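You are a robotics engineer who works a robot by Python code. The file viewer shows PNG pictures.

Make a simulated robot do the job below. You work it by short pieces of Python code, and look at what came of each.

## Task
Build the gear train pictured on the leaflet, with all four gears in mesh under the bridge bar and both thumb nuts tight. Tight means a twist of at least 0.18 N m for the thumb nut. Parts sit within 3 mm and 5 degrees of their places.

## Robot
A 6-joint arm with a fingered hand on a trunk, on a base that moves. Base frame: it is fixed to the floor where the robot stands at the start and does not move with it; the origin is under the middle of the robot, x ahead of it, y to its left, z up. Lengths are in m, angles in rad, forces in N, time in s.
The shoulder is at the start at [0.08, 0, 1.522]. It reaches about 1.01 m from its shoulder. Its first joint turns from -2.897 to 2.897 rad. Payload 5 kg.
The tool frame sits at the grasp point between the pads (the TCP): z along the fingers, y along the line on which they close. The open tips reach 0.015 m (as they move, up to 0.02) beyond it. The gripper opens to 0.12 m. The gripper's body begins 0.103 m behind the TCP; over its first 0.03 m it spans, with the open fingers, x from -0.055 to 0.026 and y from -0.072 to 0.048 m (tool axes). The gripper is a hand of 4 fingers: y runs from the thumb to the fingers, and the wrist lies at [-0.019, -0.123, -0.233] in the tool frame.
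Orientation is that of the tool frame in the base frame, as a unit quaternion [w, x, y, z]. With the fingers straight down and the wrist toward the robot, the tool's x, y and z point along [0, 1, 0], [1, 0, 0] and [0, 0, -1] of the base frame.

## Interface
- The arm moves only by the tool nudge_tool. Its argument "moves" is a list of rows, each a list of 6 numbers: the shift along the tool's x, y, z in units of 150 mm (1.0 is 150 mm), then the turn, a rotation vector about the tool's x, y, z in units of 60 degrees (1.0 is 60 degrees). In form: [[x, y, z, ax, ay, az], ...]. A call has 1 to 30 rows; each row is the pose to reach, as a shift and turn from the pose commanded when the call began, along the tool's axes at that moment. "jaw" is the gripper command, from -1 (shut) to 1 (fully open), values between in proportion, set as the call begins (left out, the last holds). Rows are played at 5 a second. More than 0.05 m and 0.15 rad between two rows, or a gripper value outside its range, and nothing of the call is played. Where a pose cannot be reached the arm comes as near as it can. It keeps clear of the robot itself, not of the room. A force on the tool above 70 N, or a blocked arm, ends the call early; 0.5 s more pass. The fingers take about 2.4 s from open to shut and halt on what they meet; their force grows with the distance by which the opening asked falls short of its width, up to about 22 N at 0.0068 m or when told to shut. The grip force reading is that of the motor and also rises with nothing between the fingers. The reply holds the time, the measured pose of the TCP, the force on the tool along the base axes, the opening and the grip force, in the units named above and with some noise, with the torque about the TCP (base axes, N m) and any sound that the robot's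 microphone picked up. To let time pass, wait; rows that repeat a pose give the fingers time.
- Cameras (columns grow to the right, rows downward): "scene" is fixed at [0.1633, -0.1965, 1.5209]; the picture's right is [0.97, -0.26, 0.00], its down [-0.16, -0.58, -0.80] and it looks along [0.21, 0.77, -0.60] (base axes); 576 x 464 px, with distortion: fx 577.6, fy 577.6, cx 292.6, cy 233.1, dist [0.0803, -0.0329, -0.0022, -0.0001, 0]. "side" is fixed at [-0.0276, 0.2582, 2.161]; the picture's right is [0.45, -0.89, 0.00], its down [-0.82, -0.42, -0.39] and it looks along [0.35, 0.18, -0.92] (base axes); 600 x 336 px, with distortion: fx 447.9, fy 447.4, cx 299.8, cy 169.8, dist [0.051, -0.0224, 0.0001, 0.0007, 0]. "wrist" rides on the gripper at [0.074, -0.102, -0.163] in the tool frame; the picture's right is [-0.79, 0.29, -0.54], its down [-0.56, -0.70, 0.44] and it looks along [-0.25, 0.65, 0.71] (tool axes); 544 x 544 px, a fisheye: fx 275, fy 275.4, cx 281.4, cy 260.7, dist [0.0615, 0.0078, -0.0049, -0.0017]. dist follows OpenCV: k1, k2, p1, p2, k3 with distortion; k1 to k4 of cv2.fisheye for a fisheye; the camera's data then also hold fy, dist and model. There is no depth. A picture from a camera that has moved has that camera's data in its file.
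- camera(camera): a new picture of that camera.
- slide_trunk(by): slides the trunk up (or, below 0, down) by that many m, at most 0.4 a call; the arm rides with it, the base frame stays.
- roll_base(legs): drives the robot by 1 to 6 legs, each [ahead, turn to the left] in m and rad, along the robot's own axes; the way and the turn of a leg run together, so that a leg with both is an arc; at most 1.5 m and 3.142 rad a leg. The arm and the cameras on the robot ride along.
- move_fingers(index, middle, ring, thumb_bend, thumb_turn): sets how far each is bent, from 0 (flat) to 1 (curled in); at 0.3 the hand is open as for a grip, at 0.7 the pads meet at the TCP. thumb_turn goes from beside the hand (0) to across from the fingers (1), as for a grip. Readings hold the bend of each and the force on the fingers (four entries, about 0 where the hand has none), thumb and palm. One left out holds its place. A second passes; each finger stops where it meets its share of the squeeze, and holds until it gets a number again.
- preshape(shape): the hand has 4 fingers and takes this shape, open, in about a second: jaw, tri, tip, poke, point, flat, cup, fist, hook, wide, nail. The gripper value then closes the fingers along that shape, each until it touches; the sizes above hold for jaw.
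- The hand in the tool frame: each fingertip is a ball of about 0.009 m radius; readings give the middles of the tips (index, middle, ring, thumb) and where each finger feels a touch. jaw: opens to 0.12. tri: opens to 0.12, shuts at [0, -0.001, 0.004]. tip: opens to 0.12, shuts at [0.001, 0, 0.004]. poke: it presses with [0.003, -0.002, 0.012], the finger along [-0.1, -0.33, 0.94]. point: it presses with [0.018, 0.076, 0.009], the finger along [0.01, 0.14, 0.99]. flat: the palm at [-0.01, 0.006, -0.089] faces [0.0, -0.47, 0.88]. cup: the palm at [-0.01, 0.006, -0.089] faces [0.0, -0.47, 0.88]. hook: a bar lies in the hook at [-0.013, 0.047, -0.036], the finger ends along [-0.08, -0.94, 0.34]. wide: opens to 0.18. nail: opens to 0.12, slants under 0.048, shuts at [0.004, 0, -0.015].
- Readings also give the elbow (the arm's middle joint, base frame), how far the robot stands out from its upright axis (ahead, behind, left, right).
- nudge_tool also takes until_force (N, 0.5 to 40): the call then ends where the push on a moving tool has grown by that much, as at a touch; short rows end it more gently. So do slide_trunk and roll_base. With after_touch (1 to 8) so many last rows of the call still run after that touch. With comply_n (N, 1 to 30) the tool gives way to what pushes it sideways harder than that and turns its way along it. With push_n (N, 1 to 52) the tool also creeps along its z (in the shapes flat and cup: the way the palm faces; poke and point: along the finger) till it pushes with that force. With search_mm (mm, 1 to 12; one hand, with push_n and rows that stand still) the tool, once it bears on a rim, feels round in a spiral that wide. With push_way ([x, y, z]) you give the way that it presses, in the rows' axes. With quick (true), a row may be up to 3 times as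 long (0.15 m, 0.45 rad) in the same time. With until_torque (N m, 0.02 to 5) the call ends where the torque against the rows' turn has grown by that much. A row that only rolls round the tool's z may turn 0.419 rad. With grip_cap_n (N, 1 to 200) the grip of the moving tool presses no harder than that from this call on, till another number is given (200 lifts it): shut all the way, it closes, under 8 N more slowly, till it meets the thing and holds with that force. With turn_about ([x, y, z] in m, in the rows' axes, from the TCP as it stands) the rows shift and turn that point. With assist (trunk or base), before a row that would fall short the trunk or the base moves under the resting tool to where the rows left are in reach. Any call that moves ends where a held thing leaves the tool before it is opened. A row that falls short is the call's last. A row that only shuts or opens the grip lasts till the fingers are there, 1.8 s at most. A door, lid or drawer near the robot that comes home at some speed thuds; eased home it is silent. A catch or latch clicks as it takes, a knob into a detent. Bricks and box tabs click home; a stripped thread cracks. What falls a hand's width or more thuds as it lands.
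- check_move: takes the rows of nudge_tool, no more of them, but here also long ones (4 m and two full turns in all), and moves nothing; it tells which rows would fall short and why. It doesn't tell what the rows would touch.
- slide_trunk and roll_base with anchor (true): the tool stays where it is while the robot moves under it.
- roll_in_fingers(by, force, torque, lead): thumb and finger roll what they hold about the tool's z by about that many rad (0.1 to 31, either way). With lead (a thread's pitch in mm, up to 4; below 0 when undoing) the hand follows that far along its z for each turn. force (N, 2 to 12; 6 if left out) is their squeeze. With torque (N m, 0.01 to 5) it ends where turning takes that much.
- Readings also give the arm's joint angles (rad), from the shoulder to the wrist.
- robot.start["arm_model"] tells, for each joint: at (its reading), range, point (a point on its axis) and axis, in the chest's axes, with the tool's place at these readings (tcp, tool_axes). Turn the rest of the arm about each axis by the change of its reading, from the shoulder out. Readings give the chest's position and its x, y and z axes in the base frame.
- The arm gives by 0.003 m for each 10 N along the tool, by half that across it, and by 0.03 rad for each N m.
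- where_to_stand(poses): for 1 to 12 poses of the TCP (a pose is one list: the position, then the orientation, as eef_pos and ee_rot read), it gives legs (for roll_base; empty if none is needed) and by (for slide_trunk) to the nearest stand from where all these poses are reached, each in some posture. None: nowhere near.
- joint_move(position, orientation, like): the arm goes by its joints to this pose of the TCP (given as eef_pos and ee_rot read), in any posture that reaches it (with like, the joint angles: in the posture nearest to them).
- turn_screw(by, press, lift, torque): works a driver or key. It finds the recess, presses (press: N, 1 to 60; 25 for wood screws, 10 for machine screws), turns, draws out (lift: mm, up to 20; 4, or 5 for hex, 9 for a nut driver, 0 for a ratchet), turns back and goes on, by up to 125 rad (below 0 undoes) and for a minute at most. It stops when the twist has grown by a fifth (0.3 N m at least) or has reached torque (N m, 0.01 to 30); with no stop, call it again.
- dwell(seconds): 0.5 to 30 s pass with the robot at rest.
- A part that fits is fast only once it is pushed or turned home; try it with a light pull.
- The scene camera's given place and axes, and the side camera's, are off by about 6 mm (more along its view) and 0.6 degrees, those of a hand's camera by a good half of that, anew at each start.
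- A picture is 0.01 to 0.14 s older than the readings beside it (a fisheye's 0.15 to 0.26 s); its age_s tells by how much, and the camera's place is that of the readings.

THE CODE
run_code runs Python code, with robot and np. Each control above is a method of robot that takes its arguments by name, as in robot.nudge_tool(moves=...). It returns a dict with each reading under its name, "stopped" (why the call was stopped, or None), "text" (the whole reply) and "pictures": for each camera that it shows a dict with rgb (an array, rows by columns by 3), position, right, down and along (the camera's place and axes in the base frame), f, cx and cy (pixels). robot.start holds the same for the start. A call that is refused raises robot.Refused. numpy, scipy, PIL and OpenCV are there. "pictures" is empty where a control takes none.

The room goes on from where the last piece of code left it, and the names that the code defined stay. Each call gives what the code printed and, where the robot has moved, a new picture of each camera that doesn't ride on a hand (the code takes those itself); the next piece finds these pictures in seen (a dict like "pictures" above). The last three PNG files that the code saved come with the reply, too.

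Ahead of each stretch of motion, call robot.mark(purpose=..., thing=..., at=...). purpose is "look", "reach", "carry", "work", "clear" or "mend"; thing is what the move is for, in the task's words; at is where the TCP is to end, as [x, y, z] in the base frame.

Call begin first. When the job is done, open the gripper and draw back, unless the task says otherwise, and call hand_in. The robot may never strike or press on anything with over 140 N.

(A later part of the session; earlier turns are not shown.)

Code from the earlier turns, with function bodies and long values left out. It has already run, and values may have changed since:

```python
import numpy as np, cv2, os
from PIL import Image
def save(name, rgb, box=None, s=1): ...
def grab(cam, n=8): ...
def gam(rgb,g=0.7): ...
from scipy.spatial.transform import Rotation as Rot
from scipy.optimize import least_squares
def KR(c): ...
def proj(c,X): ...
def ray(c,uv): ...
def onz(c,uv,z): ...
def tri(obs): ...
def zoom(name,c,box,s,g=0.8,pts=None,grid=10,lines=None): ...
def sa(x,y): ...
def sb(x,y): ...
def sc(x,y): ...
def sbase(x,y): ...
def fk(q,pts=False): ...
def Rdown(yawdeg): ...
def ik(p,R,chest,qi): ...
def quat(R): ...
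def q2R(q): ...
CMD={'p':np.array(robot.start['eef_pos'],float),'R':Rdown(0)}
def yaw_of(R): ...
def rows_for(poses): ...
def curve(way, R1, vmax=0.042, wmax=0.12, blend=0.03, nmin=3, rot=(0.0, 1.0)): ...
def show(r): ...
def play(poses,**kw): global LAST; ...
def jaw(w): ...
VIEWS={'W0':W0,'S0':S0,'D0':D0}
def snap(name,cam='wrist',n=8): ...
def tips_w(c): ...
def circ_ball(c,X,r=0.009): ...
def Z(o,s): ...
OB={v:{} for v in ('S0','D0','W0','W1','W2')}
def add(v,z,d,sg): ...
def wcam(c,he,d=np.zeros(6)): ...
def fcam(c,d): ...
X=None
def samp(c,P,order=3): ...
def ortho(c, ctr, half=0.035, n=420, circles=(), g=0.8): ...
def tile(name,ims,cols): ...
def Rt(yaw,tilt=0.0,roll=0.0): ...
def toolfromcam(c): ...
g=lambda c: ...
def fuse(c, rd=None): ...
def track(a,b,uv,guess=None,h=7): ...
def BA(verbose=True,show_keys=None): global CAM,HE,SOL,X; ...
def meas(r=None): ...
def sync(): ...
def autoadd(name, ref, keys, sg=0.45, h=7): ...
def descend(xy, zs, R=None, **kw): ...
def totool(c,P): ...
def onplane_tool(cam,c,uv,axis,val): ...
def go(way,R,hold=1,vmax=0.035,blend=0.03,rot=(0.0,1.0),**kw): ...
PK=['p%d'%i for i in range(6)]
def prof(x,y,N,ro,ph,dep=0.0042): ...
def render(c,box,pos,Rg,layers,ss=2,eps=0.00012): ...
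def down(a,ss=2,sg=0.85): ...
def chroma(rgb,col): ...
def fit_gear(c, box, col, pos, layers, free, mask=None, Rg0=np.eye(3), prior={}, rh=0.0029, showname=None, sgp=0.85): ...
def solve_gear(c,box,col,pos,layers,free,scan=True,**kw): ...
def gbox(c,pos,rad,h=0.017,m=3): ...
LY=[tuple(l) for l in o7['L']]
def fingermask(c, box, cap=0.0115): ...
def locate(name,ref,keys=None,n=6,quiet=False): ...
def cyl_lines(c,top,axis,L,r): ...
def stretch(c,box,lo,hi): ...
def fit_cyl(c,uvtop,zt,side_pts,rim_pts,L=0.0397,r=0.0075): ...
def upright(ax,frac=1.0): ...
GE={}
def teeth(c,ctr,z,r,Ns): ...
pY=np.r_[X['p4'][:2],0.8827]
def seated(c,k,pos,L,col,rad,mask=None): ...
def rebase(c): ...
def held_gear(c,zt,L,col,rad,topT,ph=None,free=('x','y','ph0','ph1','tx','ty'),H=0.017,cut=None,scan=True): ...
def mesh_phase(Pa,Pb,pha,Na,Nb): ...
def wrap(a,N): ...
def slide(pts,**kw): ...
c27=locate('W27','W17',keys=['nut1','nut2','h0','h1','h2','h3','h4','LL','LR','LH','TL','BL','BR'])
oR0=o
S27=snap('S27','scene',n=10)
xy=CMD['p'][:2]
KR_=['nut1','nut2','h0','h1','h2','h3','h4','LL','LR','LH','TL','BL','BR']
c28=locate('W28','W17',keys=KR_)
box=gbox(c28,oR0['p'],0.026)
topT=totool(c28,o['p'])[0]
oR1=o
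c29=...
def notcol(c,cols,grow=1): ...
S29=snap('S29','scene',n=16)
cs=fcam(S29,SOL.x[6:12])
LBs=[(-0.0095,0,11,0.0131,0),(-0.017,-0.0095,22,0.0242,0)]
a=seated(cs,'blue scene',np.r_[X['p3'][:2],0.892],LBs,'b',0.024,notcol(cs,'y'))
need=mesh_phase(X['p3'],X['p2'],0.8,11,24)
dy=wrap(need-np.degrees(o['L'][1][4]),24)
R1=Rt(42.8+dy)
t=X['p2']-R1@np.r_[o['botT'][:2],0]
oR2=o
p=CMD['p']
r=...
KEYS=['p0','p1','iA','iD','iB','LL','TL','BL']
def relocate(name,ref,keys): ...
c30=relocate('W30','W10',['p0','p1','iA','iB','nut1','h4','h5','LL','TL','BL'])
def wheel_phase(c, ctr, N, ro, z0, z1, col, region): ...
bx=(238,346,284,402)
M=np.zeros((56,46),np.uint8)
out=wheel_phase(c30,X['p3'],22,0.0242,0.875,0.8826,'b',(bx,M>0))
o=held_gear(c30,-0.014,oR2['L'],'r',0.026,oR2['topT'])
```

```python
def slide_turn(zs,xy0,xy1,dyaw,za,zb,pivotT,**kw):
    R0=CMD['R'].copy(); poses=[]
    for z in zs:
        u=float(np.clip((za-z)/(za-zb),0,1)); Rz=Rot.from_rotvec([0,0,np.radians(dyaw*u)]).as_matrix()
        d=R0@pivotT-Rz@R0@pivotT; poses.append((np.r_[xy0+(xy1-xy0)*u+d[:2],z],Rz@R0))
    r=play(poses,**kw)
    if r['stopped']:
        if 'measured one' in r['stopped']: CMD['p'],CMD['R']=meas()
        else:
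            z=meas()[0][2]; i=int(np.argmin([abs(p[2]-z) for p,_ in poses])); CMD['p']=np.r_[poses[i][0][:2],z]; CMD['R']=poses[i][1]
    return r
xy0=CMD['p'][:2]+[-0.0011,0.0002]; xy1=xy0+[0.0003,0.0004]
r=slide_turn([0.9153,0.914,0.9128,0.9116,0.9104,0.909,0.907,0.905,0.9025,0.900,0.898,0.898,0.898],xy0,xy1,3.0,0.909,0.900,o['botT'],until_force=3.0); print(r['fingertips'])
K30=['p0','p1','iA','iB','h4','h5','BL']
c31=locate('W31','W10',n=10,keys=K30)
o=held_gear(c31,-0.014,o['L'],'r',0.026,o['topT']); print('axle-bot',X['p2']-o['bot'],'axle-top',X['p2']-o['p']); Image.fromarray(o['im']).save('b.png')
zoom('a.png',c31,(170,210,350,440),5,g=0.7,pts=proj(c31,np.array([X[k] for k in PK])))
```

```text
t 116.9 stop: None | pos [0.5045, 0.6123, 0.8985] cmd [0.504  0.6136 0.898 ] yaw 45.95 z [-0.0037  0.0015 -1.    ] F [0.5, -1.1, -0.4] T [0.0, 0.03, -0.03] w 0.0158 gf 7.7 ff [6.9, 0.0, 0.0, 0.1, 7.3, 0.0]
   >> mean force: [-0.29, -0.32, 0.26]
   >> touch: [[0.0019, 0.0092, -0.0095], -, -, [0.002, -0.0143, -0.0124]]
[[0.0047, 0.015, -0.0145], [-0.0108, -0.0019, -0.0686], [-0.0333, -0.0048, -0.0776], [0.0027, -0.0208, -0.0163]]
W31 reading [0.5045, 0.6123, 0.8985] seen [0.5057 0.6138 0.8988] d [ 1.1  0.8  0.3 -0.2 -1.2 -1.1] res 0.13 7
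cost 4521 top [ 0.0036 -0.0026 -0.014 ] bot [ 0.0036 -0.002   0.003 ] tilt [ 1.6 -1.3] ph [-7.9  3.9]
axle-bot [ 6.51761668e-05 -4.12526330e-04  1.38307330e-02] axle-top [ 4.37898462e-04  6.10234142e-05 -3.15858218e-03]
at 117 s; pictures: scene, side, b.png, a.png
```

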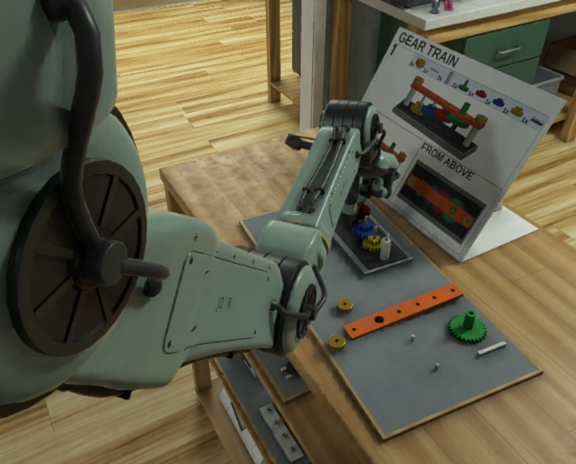

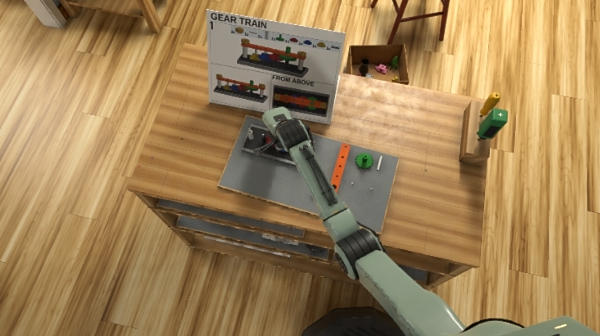

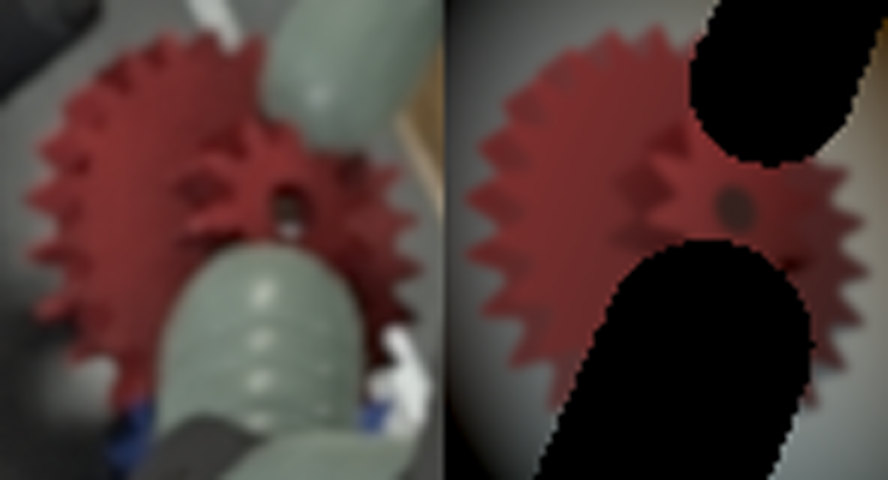

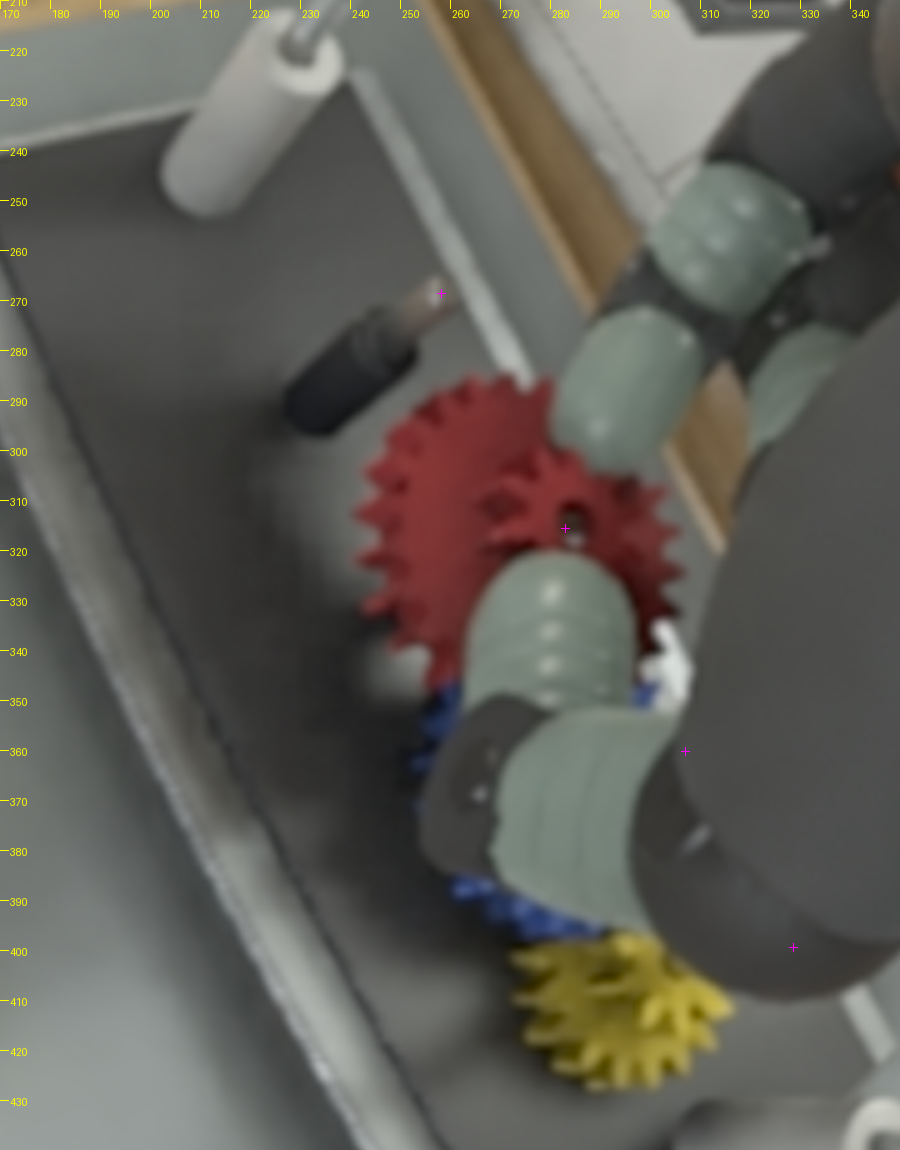

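```python
xy=CMD['p'][:2]+[-0.0001,-0.0003]
r=slide([np.r_[xy,z] for z in (0.8965,0.895,0.8938,0.8925,0.891,0.8895,0.8882,0.887,0.886,0.885,0.884,0.883,0.882)],until_force=3.0); print(r['fingertips'])
c32=locate('W32','W10',n=8,keys=K30)
print('gear bottom z',c32['tcp'][2]-0.003)
o=held_gear(c32,-0.014,o['L'],'r',0.026,o['topT']); oRs=o
zoom('a.png',c32,(170,210,350,440),5,g=0.7,pts=proj(c32,np.array([X[k] for k in PK])))
S32=snap('S32','scene',n=8); zoom('b.png',S32,(330,180,420,270),11,g=0.7)
```

```text
t 119.9 stop: stopped in row 13: the force on the tool changed by as much as was asked; the commanded pose now lies on the row's line, as far along as the tool got | pos [0.5063, 0.6134, 0.8871] cmd [0.5039 0.6133 0.882 ] yaw 45.95 z [-0.0037  0.0015 -1.    ] F [-0.4, 0.5, 1.0] T [-0.03, 0.02, -0.01] w 0.0168 gf 8.4 ff [7.4, 0.0, 0.0, 0.1, 7.8, 0.0]
   >> touch: [[0.0018, 0.0088, -0.0094], -, -, [0.002, -0.014, -0.0132]]
   >> stopped in row 13: the force on the tool changed by as much as was asked; the commanded pose now lies on the row's line, as far along as the tool got
[[0.0047, 0.015, -0.0145], [-0.0108, -0.0019, -0.0686], [-0.0333, -0.0048, -0.0776], [0.0022, -0.0208, -0.0157]]
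W32 reading [0.5063, 0.6134, 0.8871] seen [0.5057 0.6139 0.8873] d [-0.3  0.8  0.2  0.2  0.  -1.9] res 0.11 7
gear bottom z 0.8843229611495029
cost 5114 top [ 0.0031 -0.0023 -0.014 ] bot [ 0.0037 -0.0021  0.003 ] tilt [1.7 1.4] ph [-2.   5.8]
at 120 s; pictures: scene, side, a.png, b.png
```

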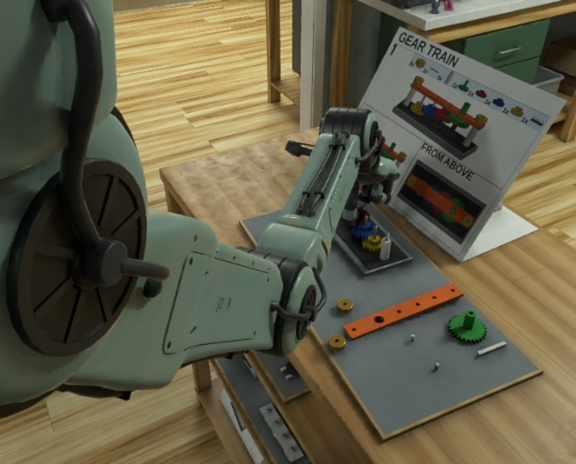

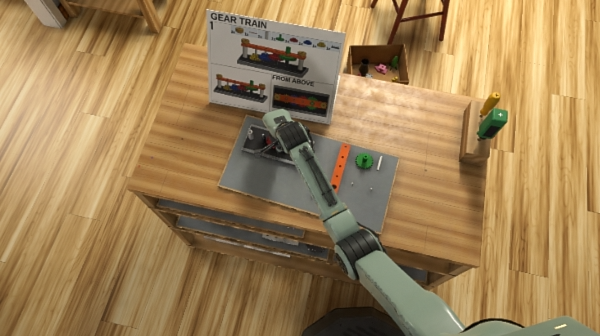

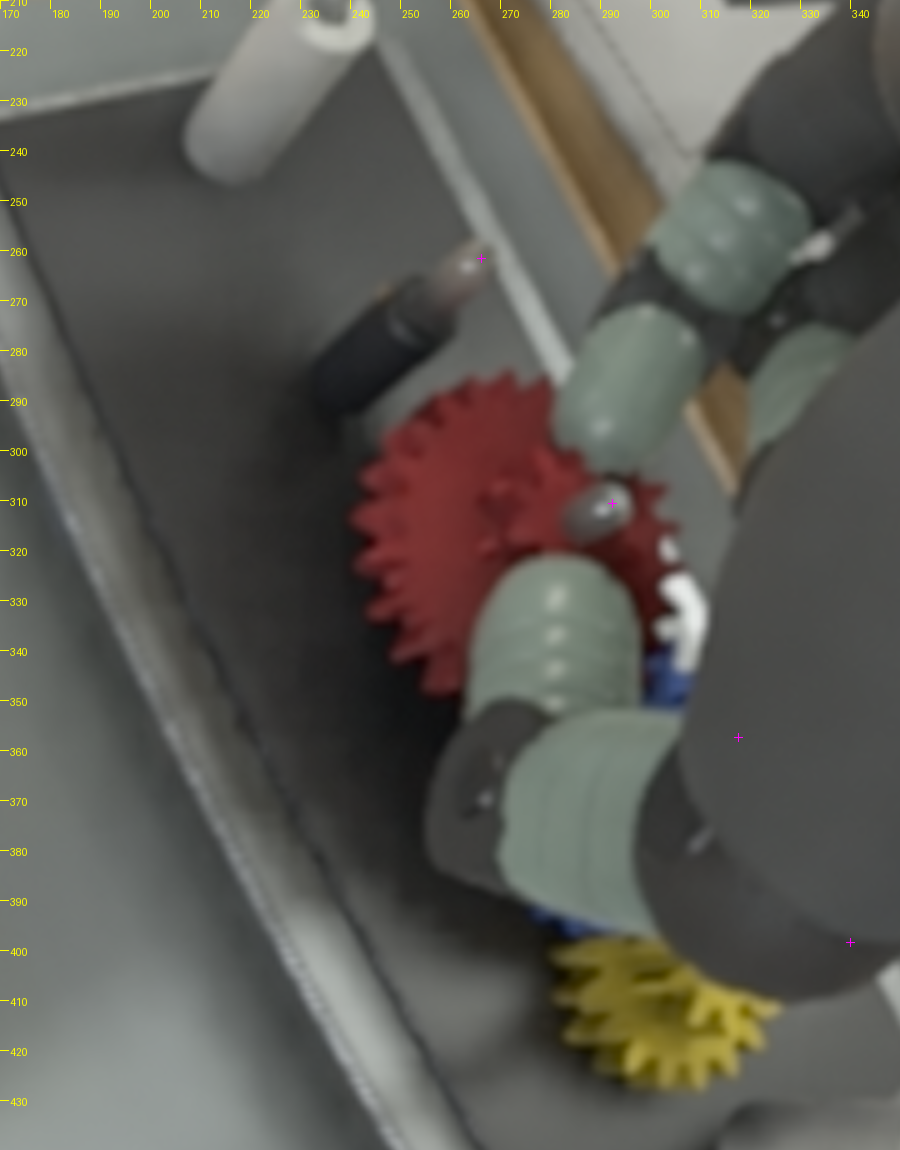

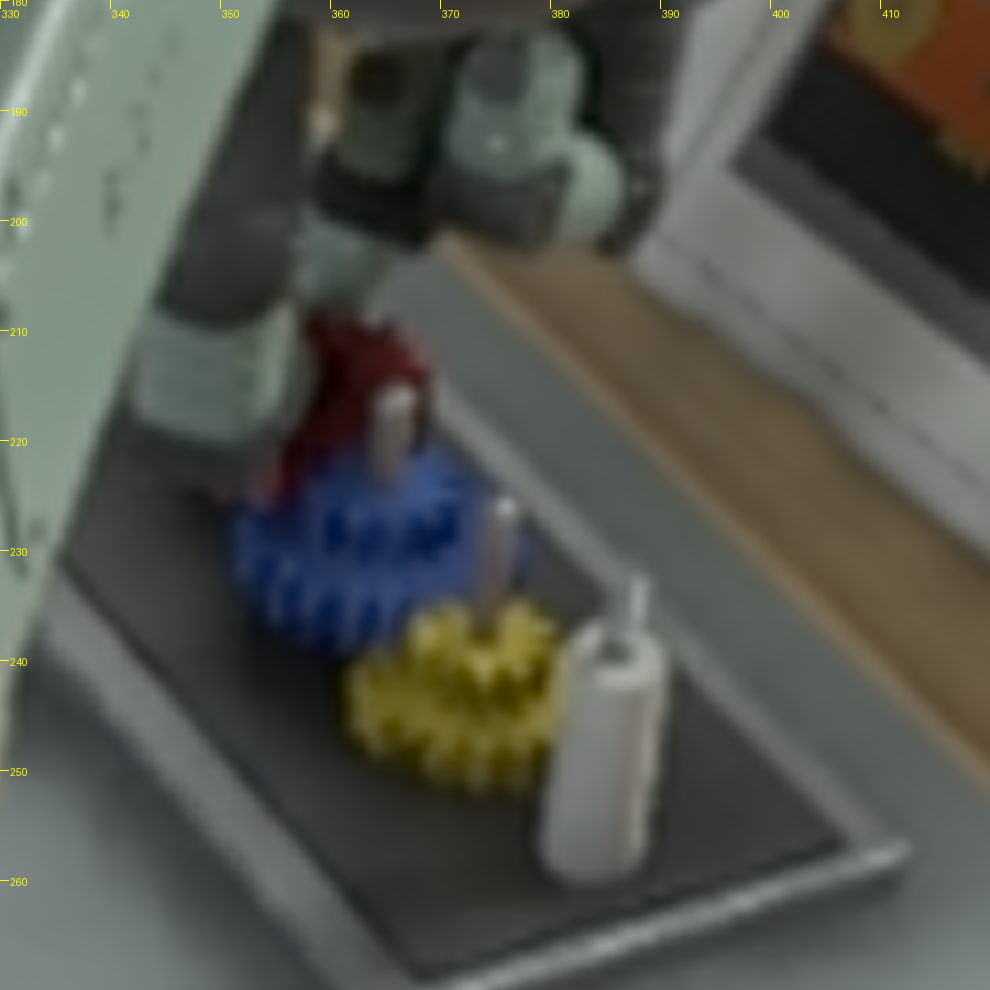

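```python
robot.mark(purpose='clear',thing='red gear',at=[0.505,0.614,0.94])
rebase(c32)
r=play([(CMD['p'],CMD['R']),(CMD['p']+[0,0,0.001],CMD['R'])],jaw=jaw(0.030)); print(r['fingertips'])
R1=Rt(42,-2.5); pg=GE['green']['p']; t=pg-R1@np.array([0.004,-0.0022,-0.027])
robot.mark(purpose='reach',thing='green gear',at=list(np.round(t,4)))
p=CMD['p']
r=go([(p[0],p[1],0.950),(0.56,0.43,0.945),(t[0],t[1],0.915),(t[0]-0.0008,t[1]-0.0004,t[2]+0.001)],R1,hold=2,vmax=0.038,blend=0.03,rot=(0.15,0.8)); print(r['fingertips'],t)
c33=locate('W33','W17',keys=['nut1','nut2','h0','h1','h2','h3','h4','LL','LR','LH','TL','BL','BR'])
LG=[(-0.0302,0,0,0.0072,0),(-0.0375,-0.0302,27,0.029,-0.0577)]
box=gbox(c33,pg,0.029,h=0.0375); o=solve_gear(c33,box,'g',pg,LG,['x','y','ph1','r0','r1','zm'],mask=fingermask(c33,box))
print('green in tool',totool(c33,o['p']),o['p'],np.round(o['L'],4).tolist(),np.degrees(o['L'][1][4])); oG0=o
Image.fromarray(o['im']).save('a.png')
zoom('w.png',c33,(0,0,544,544),2,grid=50,pts=proj(c33,np.array(list(X.values()))))
S33=snap('S33','scene',n=10); zoom('b.png',S33,(320,170,420,280),10,g=0.7)
```

```text
t 121.6 stop: None | pos [0.504, 0.6134, 0.8872] cmd [0.5049 0.6137 0.8883] yaw 45.95 z [-0.0037  0.0015 -1.    ] F [0.3, 0.0, -0.2] T [0.0, 0.02, -0.01] w 0.0298 gf 0.0 ff [0.1, 0.0, 0.1, 0.0, 0.1, 0.1]
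[[0.0043, 0.0245, -0.0145], [-0.0109, -0.0037, -0.0559], [-0.0325, -0.0082, -0.0659], [0.003, -0.0245, -0.0157]]
t 124.7 stop: None | pos [0.5853, 0.3312, 0.8597] cmd [0.5867 0.333  0.8609] yaw 42.09 z [ 0.029   0.0309 -0.9991] F [0.5, 0.4, -0.3] T [0.02, -0.04, -0.03] w 0.0298 gf 0.0 ff [0.0, 0.0, 0.0, 0.1, 0.0, 0.1]
   >> mean force: [0.41, -0.22, -0.3]
[[0.0043, 0.0245, -0.0145], [-0.0113, -0.0039, -0.0555], [-0.0334, -0.0089, -0.0664], [0.003, -0.0245, -0.0157]] [0.58753638 0.33337095 0.85989519]
W33 reading [0.5853, 0.3312, 0.8597] seen [0.5859 0.3319 0.8593] d [ 0.2  0.7  0.1 -0.2  0.5 -0.7] res 0.1 10
green in tool [[ 0.00414997  0.00026619 -0.02744074]] [0.58252278 0.33434487 0.88677353] [[-0.0301, 0.0, 0.0, 0.0072, 0.0], [-0.0375, -0.0301, 27.0, 0.029, -0.0489]] -2.8039966070410363
at 125 s; pictures: scene, side, a.png, w.png, b.png
```

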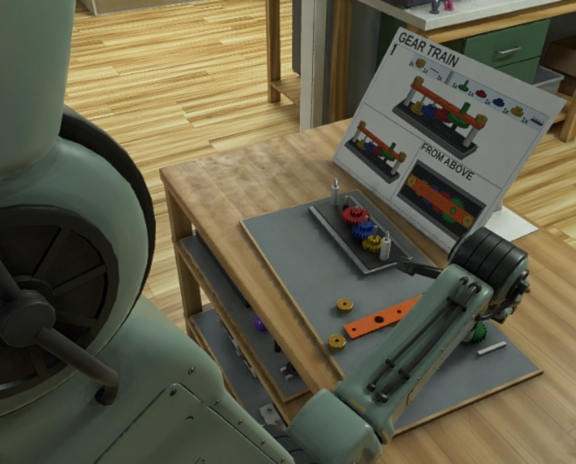

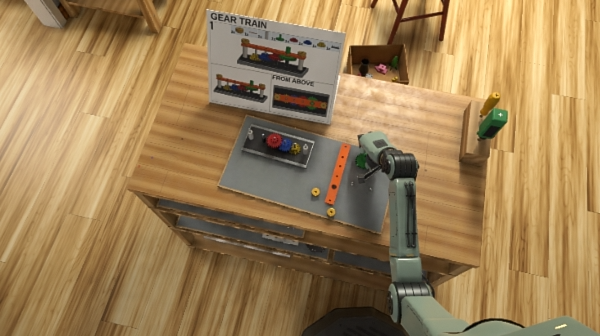

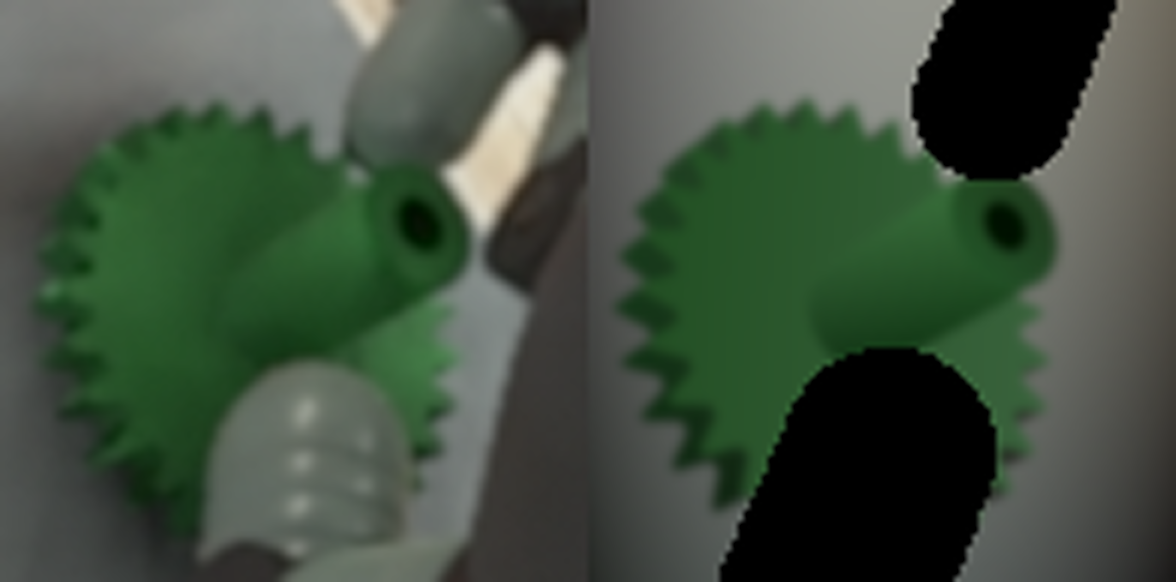

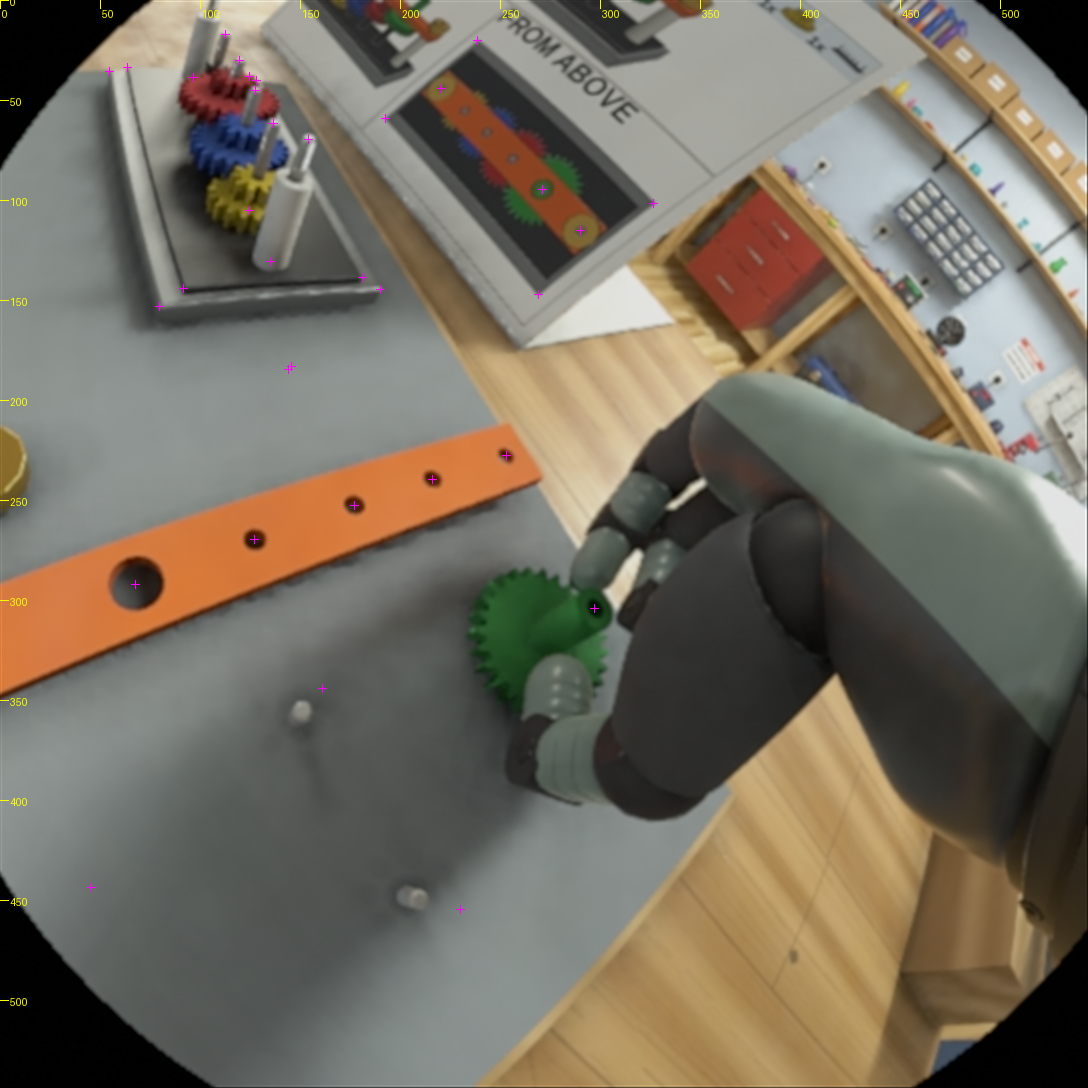

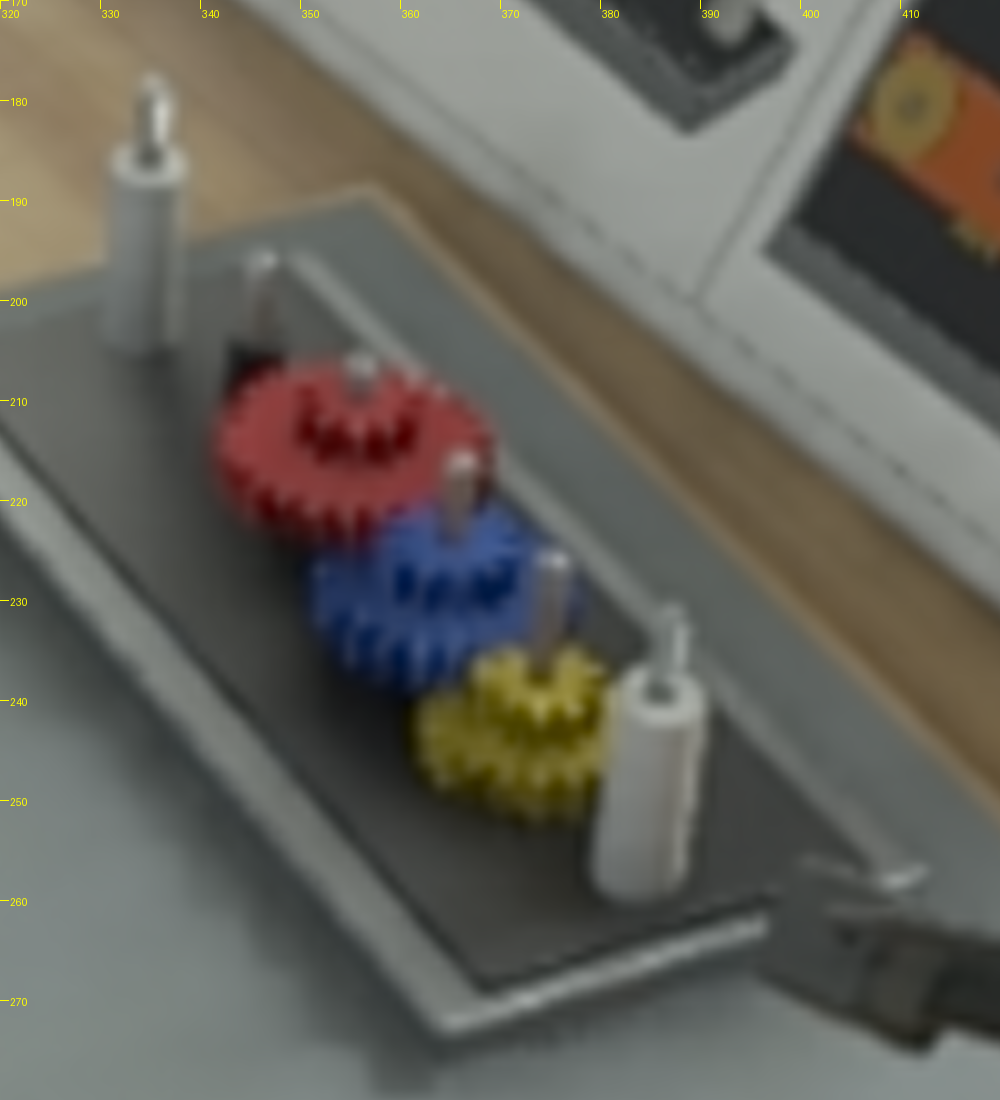

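```python
rebase(c33)
p=CMD['p']+CMD['R']@np.array([0,0.0017,0])*[1,1,0]
r=play([(p,CMD['R'])]*5,jaw=-1,grip_cap_n=8); print(r['fingertips'])
KG=['h1','h2','h3','h4','LL','LR','LH','TL','BL','BR']
c34=locate('W34','W17',keys=KG)
box=gbox(c34,oG0['p'],0.029,h=0.0375); o=solve_gear(c34,box,'g',oG0['p'],oG0['L'],['x','y','ph1','tx','ty'],mask=fingermask(c34,box),scan=False)
topT=totool(c34,o['p'])[0]; print('green in tool',topT,o['p'],np.degrees([o['L'][1][4],o['P']['tx'],o['P']['ty']])); oG1=o
if min(r['finger forces'][0],r['finger forces'][4])>2:
    robot.mark(purpose='carry',thing='green gear',at=[0.500,0.650,0.904])
    p=CMD['p'].copy()
    r=play([(p+[0,0,dz],CMD['R']) for dz in (0.002,0.007,0.014,0.021,0.025,0.025)]); print(r['fingertips'])
    c35=locate('W35','W17',keys=KG)
    o=held_gear(c35,topT[2],oG1['L'],'g',0.029,topT,free=('x','y','ph1','tx','ty'),H=0.0375); Image.fromarray(o['im']).save('b.png')
    zoom('a.png',c35,(220,240,350,390),6,g=0.6)
```

```text
t 126.2 stop: None | pos [0.5884, 0.3342, 0.8601] cmd [0.5863 0.3328 0.8593] yaw 42.09 z [ 0.029   0.0309 -0.9991] F [0.4, 0.4, -0.2] T [-0.01, 0.0, 0.01] w 0.0094 gf 8.0 ff [3.9, 0.0, 0.0, 0.0, 3.7, 0.0]
   >> mean force: [0.1, -0.03, 0.01]
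   >> touch: [[0.0044, 0.0037, -0.0153], -, -, [0.0046, -0.01, -0.0167]]
[[0.005, 0.011, -0.0148], [-0.0108, -0.0043, -0.0584], [-0.0335, -0.0089, -0.0671], [0.0023, -0.0179, -0.0167]]
W34 reading [0.5884, 0.3342, 0.8601] seen [0.5873 0.3334 0.8596] d [-0.7 -0.1 -0.2  0.1  0.2 -1.6] res 0.07 10
green in tool [ 0.00370409 -0.00236819 -0.02726886] [0.58232563 0.33378561 0.88677353] [-3.55460267  0.53246929  0.58396831]
t 127.6 stop: None | pos [0.5868, 0.3335, 0.8845] cmd [0.5863 0.3328 0.8843] yaw 42.09 z [ 0.029   0.0309 -0.9991] F [0.5, 0.0, 0.0] T [0.0, 0.0, -0.02] w 0.0068 gf 8.5 ff [6.7, 0.0, 0.0, 0.0, 6.7, 0.0]
   >> touch: [[0.0041, 0.0038, -0.0153], -, -, [0.0037, -0.0088, -0.0156]]
[[0.0048, 0.0106, -0.0148], [-0.011, -0.0026, -0.0698], [-0.0326, -0.0046, -0.0788], [0.0033, -0.0172, -0.0164]]
W35 reading [0.5868, 0.3335, 0.8845] seen [0.5871 0.3332 0.8836] d [ 0.1 -0.2 -1.1 -0.4  0.5 -2.3] res 0.07 10
cost 16946 top [ 0.0039 -0.0016 -0.0272] bot [ 0.0041 -0.0039  0.0102] tilt [-0.5  1.2] ph [ 0.  -3.9]
at 128 s; pictures: scene, side, b.png, a.png
```

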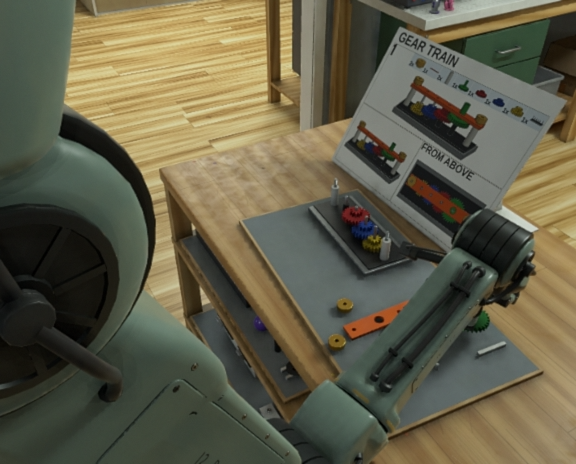

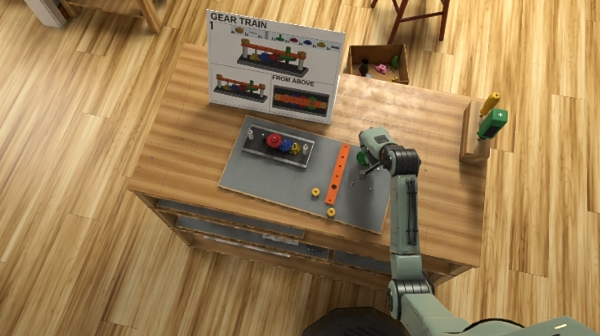

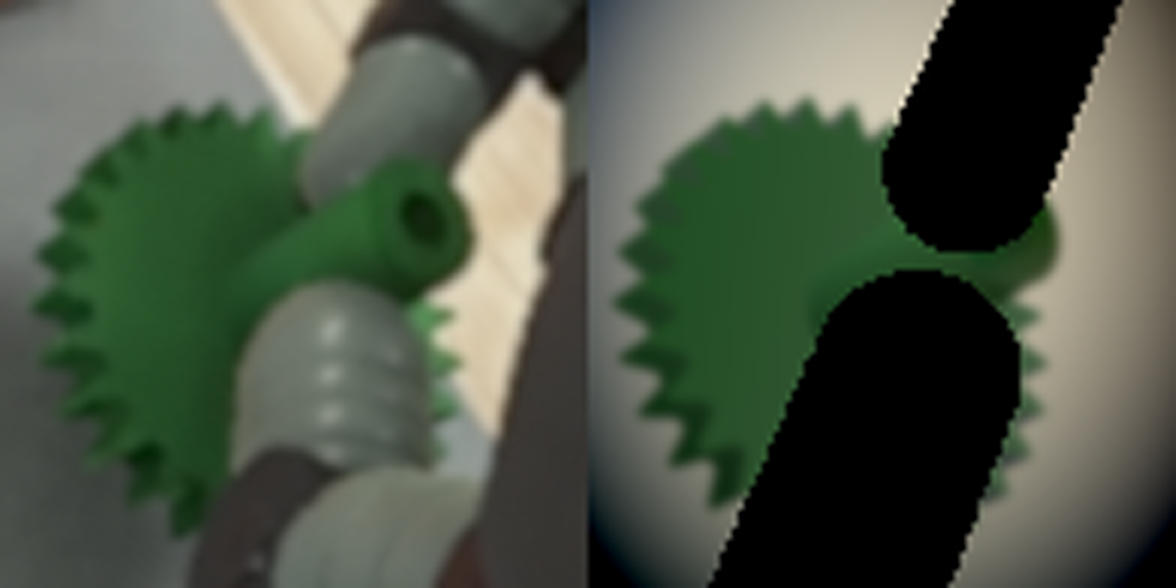

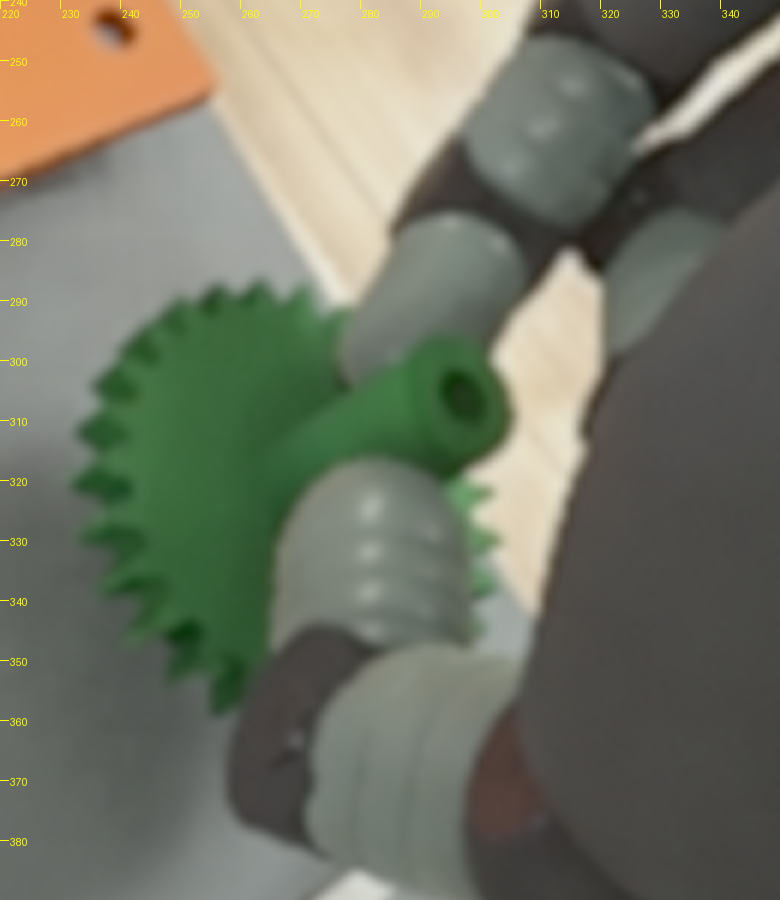

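```python
def chromapic(c,col):
    o=dict(c); I=c['rgb']; R,G,B=I[...,0],I[...,1],I[...,2]
    ch={'g':G-(R+B)/2,'r':R-G,'b':B-G,'y':G-B}[col]; o['rgb']=np.repeat(np.clip(ch*3+20,0,255)[...,None],3,-1); return o
def thumbmask(c,box):
    x0,y0,x1,y1=box; u,v=np.meshgrid(np.arange(x0,x1),np.arange(y0,y1)); d=ray(c,np.c_[u.ravel(),v.ravel()]); M=np.ones(len(d),bool)
    for s in np.linspace(0,0.03,8):
        P=c['tcp']+c['R']@(c['tips'][3]+np.array([0,-1,0.2])*s)-c['position']; M&=np.linalg.norm(np.cross(d,P),axis=1)>0.0112+s*0.08
    return M.reshape(u.shape)
def held_green(c,topT,L,scan=True):
    pw=c['tcp']+c['R']@topT; box=gbox(c,pw,0.029,h=0.0375); cc=chromapic(c,'g')
    o=solve_gear(cc,box,'g',pw,L,['x','y','ph1','tx','ty'],mask=thumbmask(c,box),scan=scan)
    o['bot']=o['p']+o['R']@[0,0,-0.0375]; o['topT']=totool(c,o['p'])[0]; o['botT']=totool(c,o['bot'])[0]
    print('cost',round(o['cost']),'top',np.round(o['topT'],4),'bot',np.round(o['botT'],4),'tilt',np.degrees([o['P']['tx'],o['P']['ty']]).round(1),'ph',np.degrees(o['L'][1][4]).round(1)); return o
ref=held_green(c33,totool(c33,oG0['p'])[0],oG0['L'])
o=held_green(c35,topT,oG1['L']); oG2=o
need=mesh_phase(X['p2'],X['p1'],-4.5,10,27); dy=(need-np.degrees(o['L'][1][4]))%(360/27); print(need,dy)
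R1=Rot.from_rotvec([0,0,np.radians(dy)]).as_matrix()@CMD['R']; t=np.r_[X['p1'][:2],0.914]-R1@o['botT']
p=CMD['p']
r=go([(p[0]-0.005,p[1]+0.02,0.94),(t[0]+0.01,t[1]-0.08,0.952),(t[0]-0.001,t[1]-0.0002,0.945),(t[0]-0.001,t[1]-0.0002,t[2])],R1,hold=2,vmax=0.033,blend=0.02); print(r['fingertips'],t)
W36=snap('W36',n=10); fuse(W36); c36=wcam(W36,HE)
zoom('w.png',c36,(0,0,544,544),2,grid=50,pts=proj(c36,np.array(list(X.values()))))
zoom('a.png',c36,(160,225,350,480),4.5,g=0.7)
```

```text
cost 1793 top [ 0.0041  0.0008 -0.0274] bot [ 0.0036 -0.0013  0.01  ] tilt [-1.1  0.3] ph -3.3
cost 1756 top [ 0.0037 -0.0008 -0.0272] bot [ 0.003  -0.0038  0.0102] tilt [-2.3  1.1] ph -4.9
4.885098024156763 9.793997346593498
t 131.0 stop: None | pos [0.4996, 0.6531, 0.9252] cmd [0.499  0.6518 0.9243] yaw 51.46 z [ 0.0233  0.0363 -0.9991] F [0.6, -1.3, -0.1] T [0.02, 0.0, 0.01] w 0.0065 gf 8.1 ff [6.8, 0.0, 0.0, 0.0, 6.8, 0.1]
   >> mean force: [0.31, 0.14, -0.45]
   >> touch: [[0.0049, 0.0035, -0.0153], -, -, [0.0049, -0.0097, -0.0163]]
[[0.0048, 0.0106, -0.0148], [-0.011, -0.0026, -0.0698], [-0.0326, -0.0046, -0.0788], [0.0037, -0.0169, -0.0158]] [0.49999799 0.6519946  0.92432223]
at 131 s; pictures: scene, side, w.png, a.png
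```

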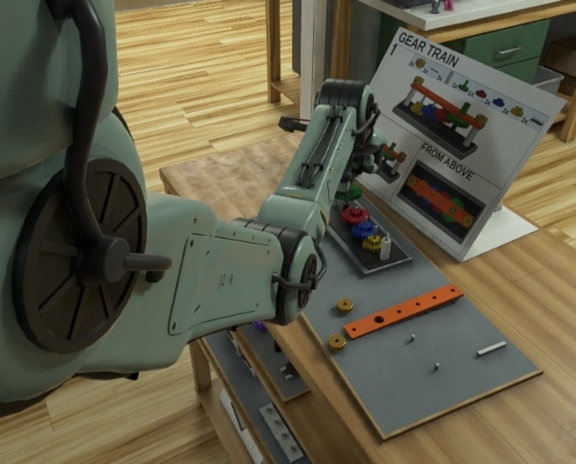

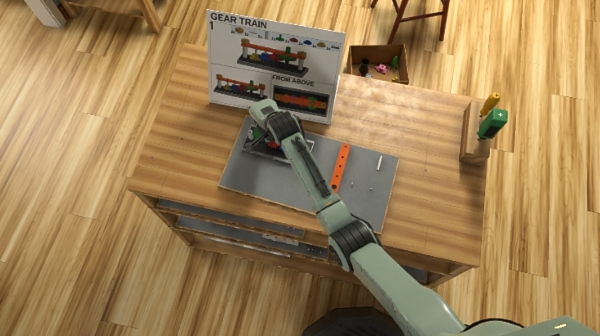

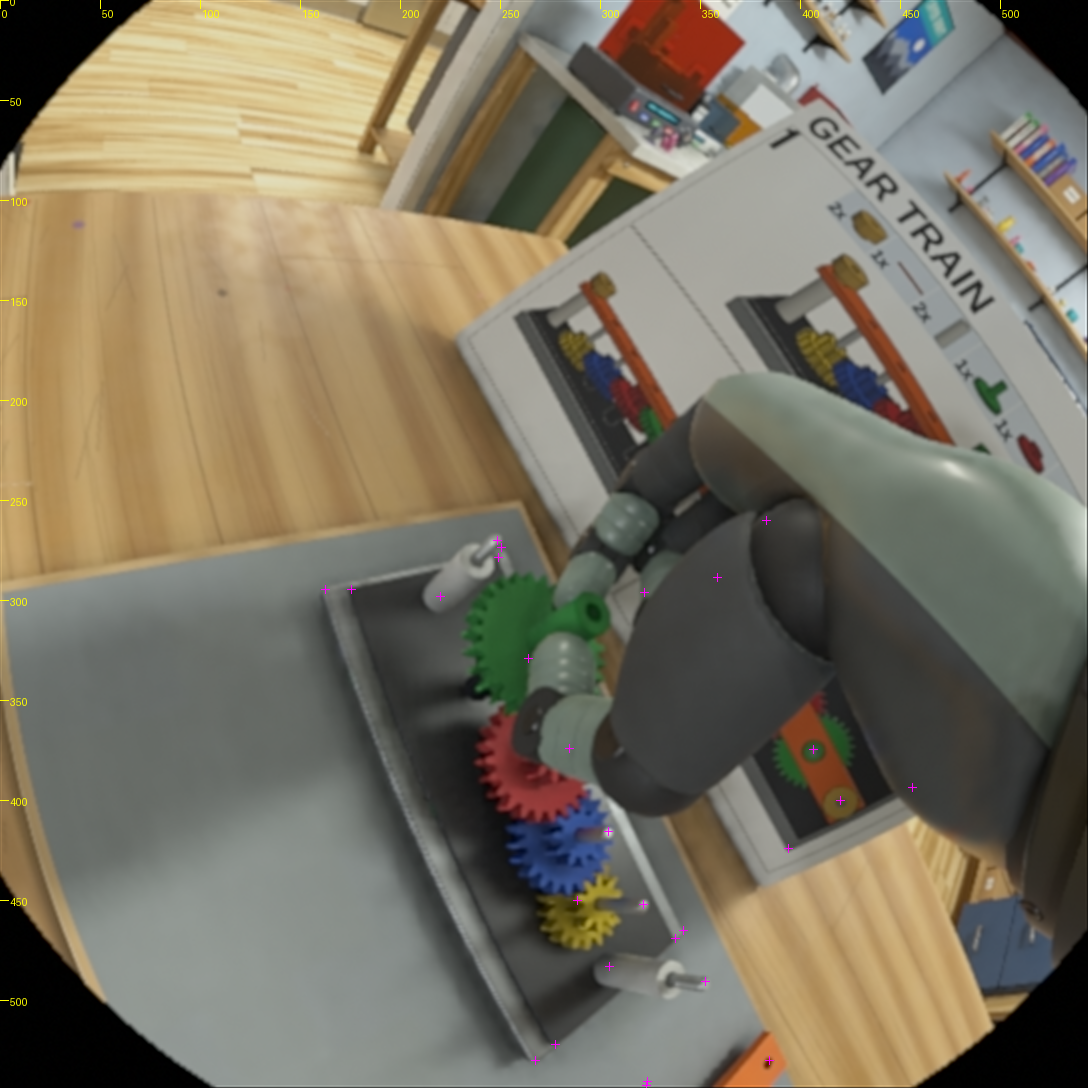

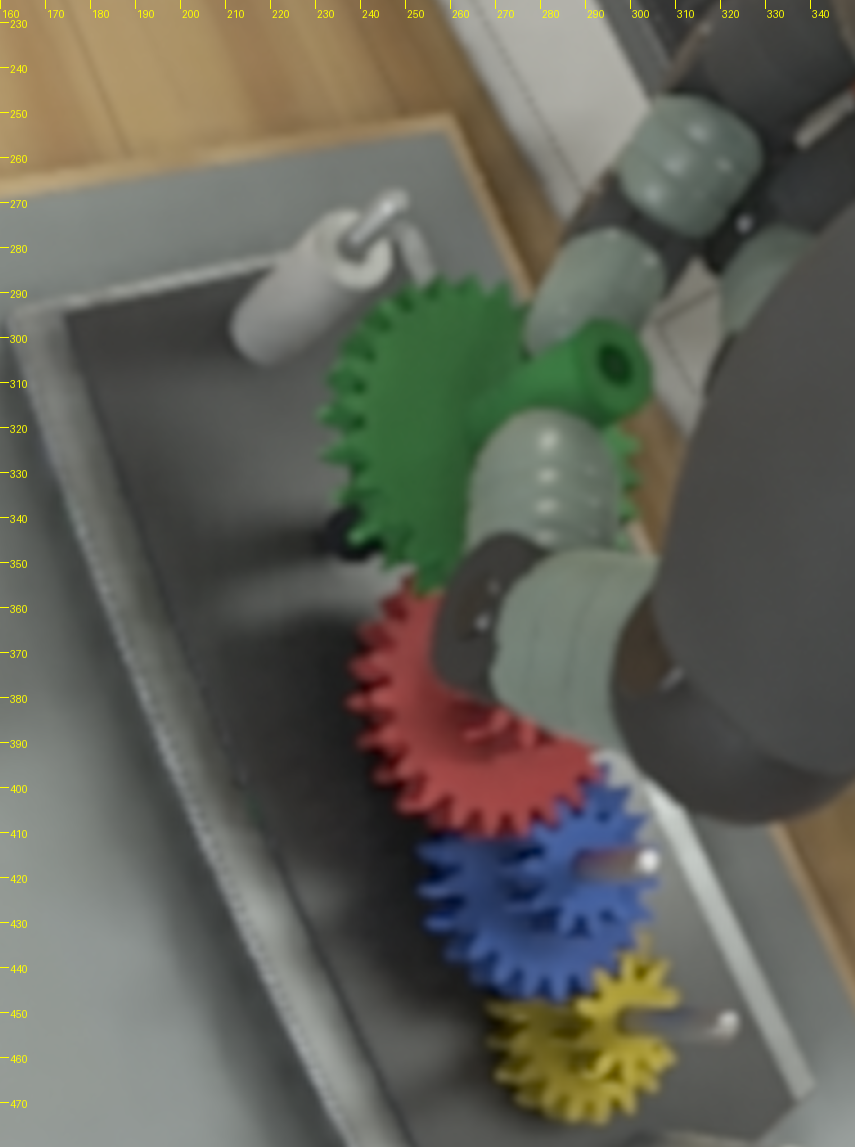

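```python
def relocate(name,refs):
    c=VIEWS[name]; import io,contextlib; P=[];UV=[];ks=[]
    for ref,keys in refs.items():
        with contextlib.redirect_stdout(io.StringIO()): autoadd(name,ref,keys)
        ob=OB.pop(name)
        for k in ob: ks.append(k); P.append(X[k]); UV.append(ob[k][0]-(OB[ref][k][0]-proj(CAM[ref],X[k])[0]))
    P=np.array(P);UV=np.array(UV)
    f=lambda d:np.r_[((proj(wcam(c,HE,d),P)-UV)/0.25).ravel(),d[:3]/0.0015,d[3:]/0.0015]
    s=min((least_squares(f,np.r_[d0,0,0,0],loss='cauchy',x_scale=0.001) for d0 in np.vstack([np.zeros(3),np.eye(3)*0.001,-np.eye(3)*0.001])),key=lambda s:s.cost)
    o=wcam(c,HE,s.x)
    print(name,'seen',np.round(o['tcp'],4),np.round(s.x*1000,1),dict(zip(ks,np.round(np.hypot(*s.fun[:-6].reshape(-1,2).T)*0.25,1).tolist()))); return o
RG={'W18':['p3','p4','p5','iA','iC','LH','LR'],'W10':['p0','h5'],'W4':['BR']}
c36=relocate('W36',RG)
o=held_green(c36,oG2['topT'],oG2['L']); oG3=o
botT=o['botT']+[0.0006,-0.0001,0]; topT=o['topT']+[0,-0.0005,0]
bot=c36['tcp']+c36['R']@botT; top=c36['tcp']+c36['R']@topT; print('axle-bot',X['p1']-bot,'axle-top',X['p1']-top)
Image.fromarray(o['im']).save('b.png')
box=gbox(c36,o['p'],0.029,h=0.0375); o2=solve_gear(c36,box,'g',o['p'],o['L'],['x','y','ph1','tx','ty'],mask=thumbmask(c36,box)&notcol(c36,'r')(box),scan=False)
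print('rgb fit',totool(c36,o2['p']),totool(c36,o2['p']+o2['R']@[0,0,-0.0375]),np.degrees(o2['L'][1][4]))
pR=np.r_[X['p2'][:2],0.9013]; cc=chromapic(c36,'r'); box=gbox(c36,pR,0.026)
M=thumbmask(c36,box)&notcol(c36,'gb')(box); uu,vv=np.meshgrid(np.arange(box[0],box[2]),np.arange(box[1],box[3])); M&=(uu<255)|(vv>392)
oR=solve_gear(cc,box,'r',pR,oR2['L'],['x','y','ph1'],mask=M,prior=dict(x=0.0004,y=0.0004)); print('red',oR['p']-pR,np.degrees(oR['L'][1][4])%15); Image.fromarray(oR['im']).save('a.png')
```

```text
W36 seen [0.5012 0.6532 0.9253] [1.1 0.3 0.1 0.1 0.8 1.1] {'p3': 0.1, 'p4': 0.1, 'p5': 2.4, 'iA': 0.7, 'iC': 1.6, 'LH': 0.1, 'LR': 0.2, 'p0': 0.9, 'h5': 0.0, 'BR': 0.4}
cost 2038 top [ 0.0041 -0.0011 -0.0272] bot [ 0.0041 -0.0038  0.0102] tilt [-1.1  1.3] ph -11.5
axle-bot [ 0.00031955 -0.00230222 -0.00532369] axle-top [-0.00078374 -0.00235459 -0.04278637]
rgb fit [[ 0.00406513 -0.00103065 -0.02721392]] [[ 0.00444897 -0.00386485  0.01017686]] -11.149829442748244
red [-0.00013356  0.00035823  0.        ] 6.210197919532499
at 131 s; pictures: b.png, a.png
```

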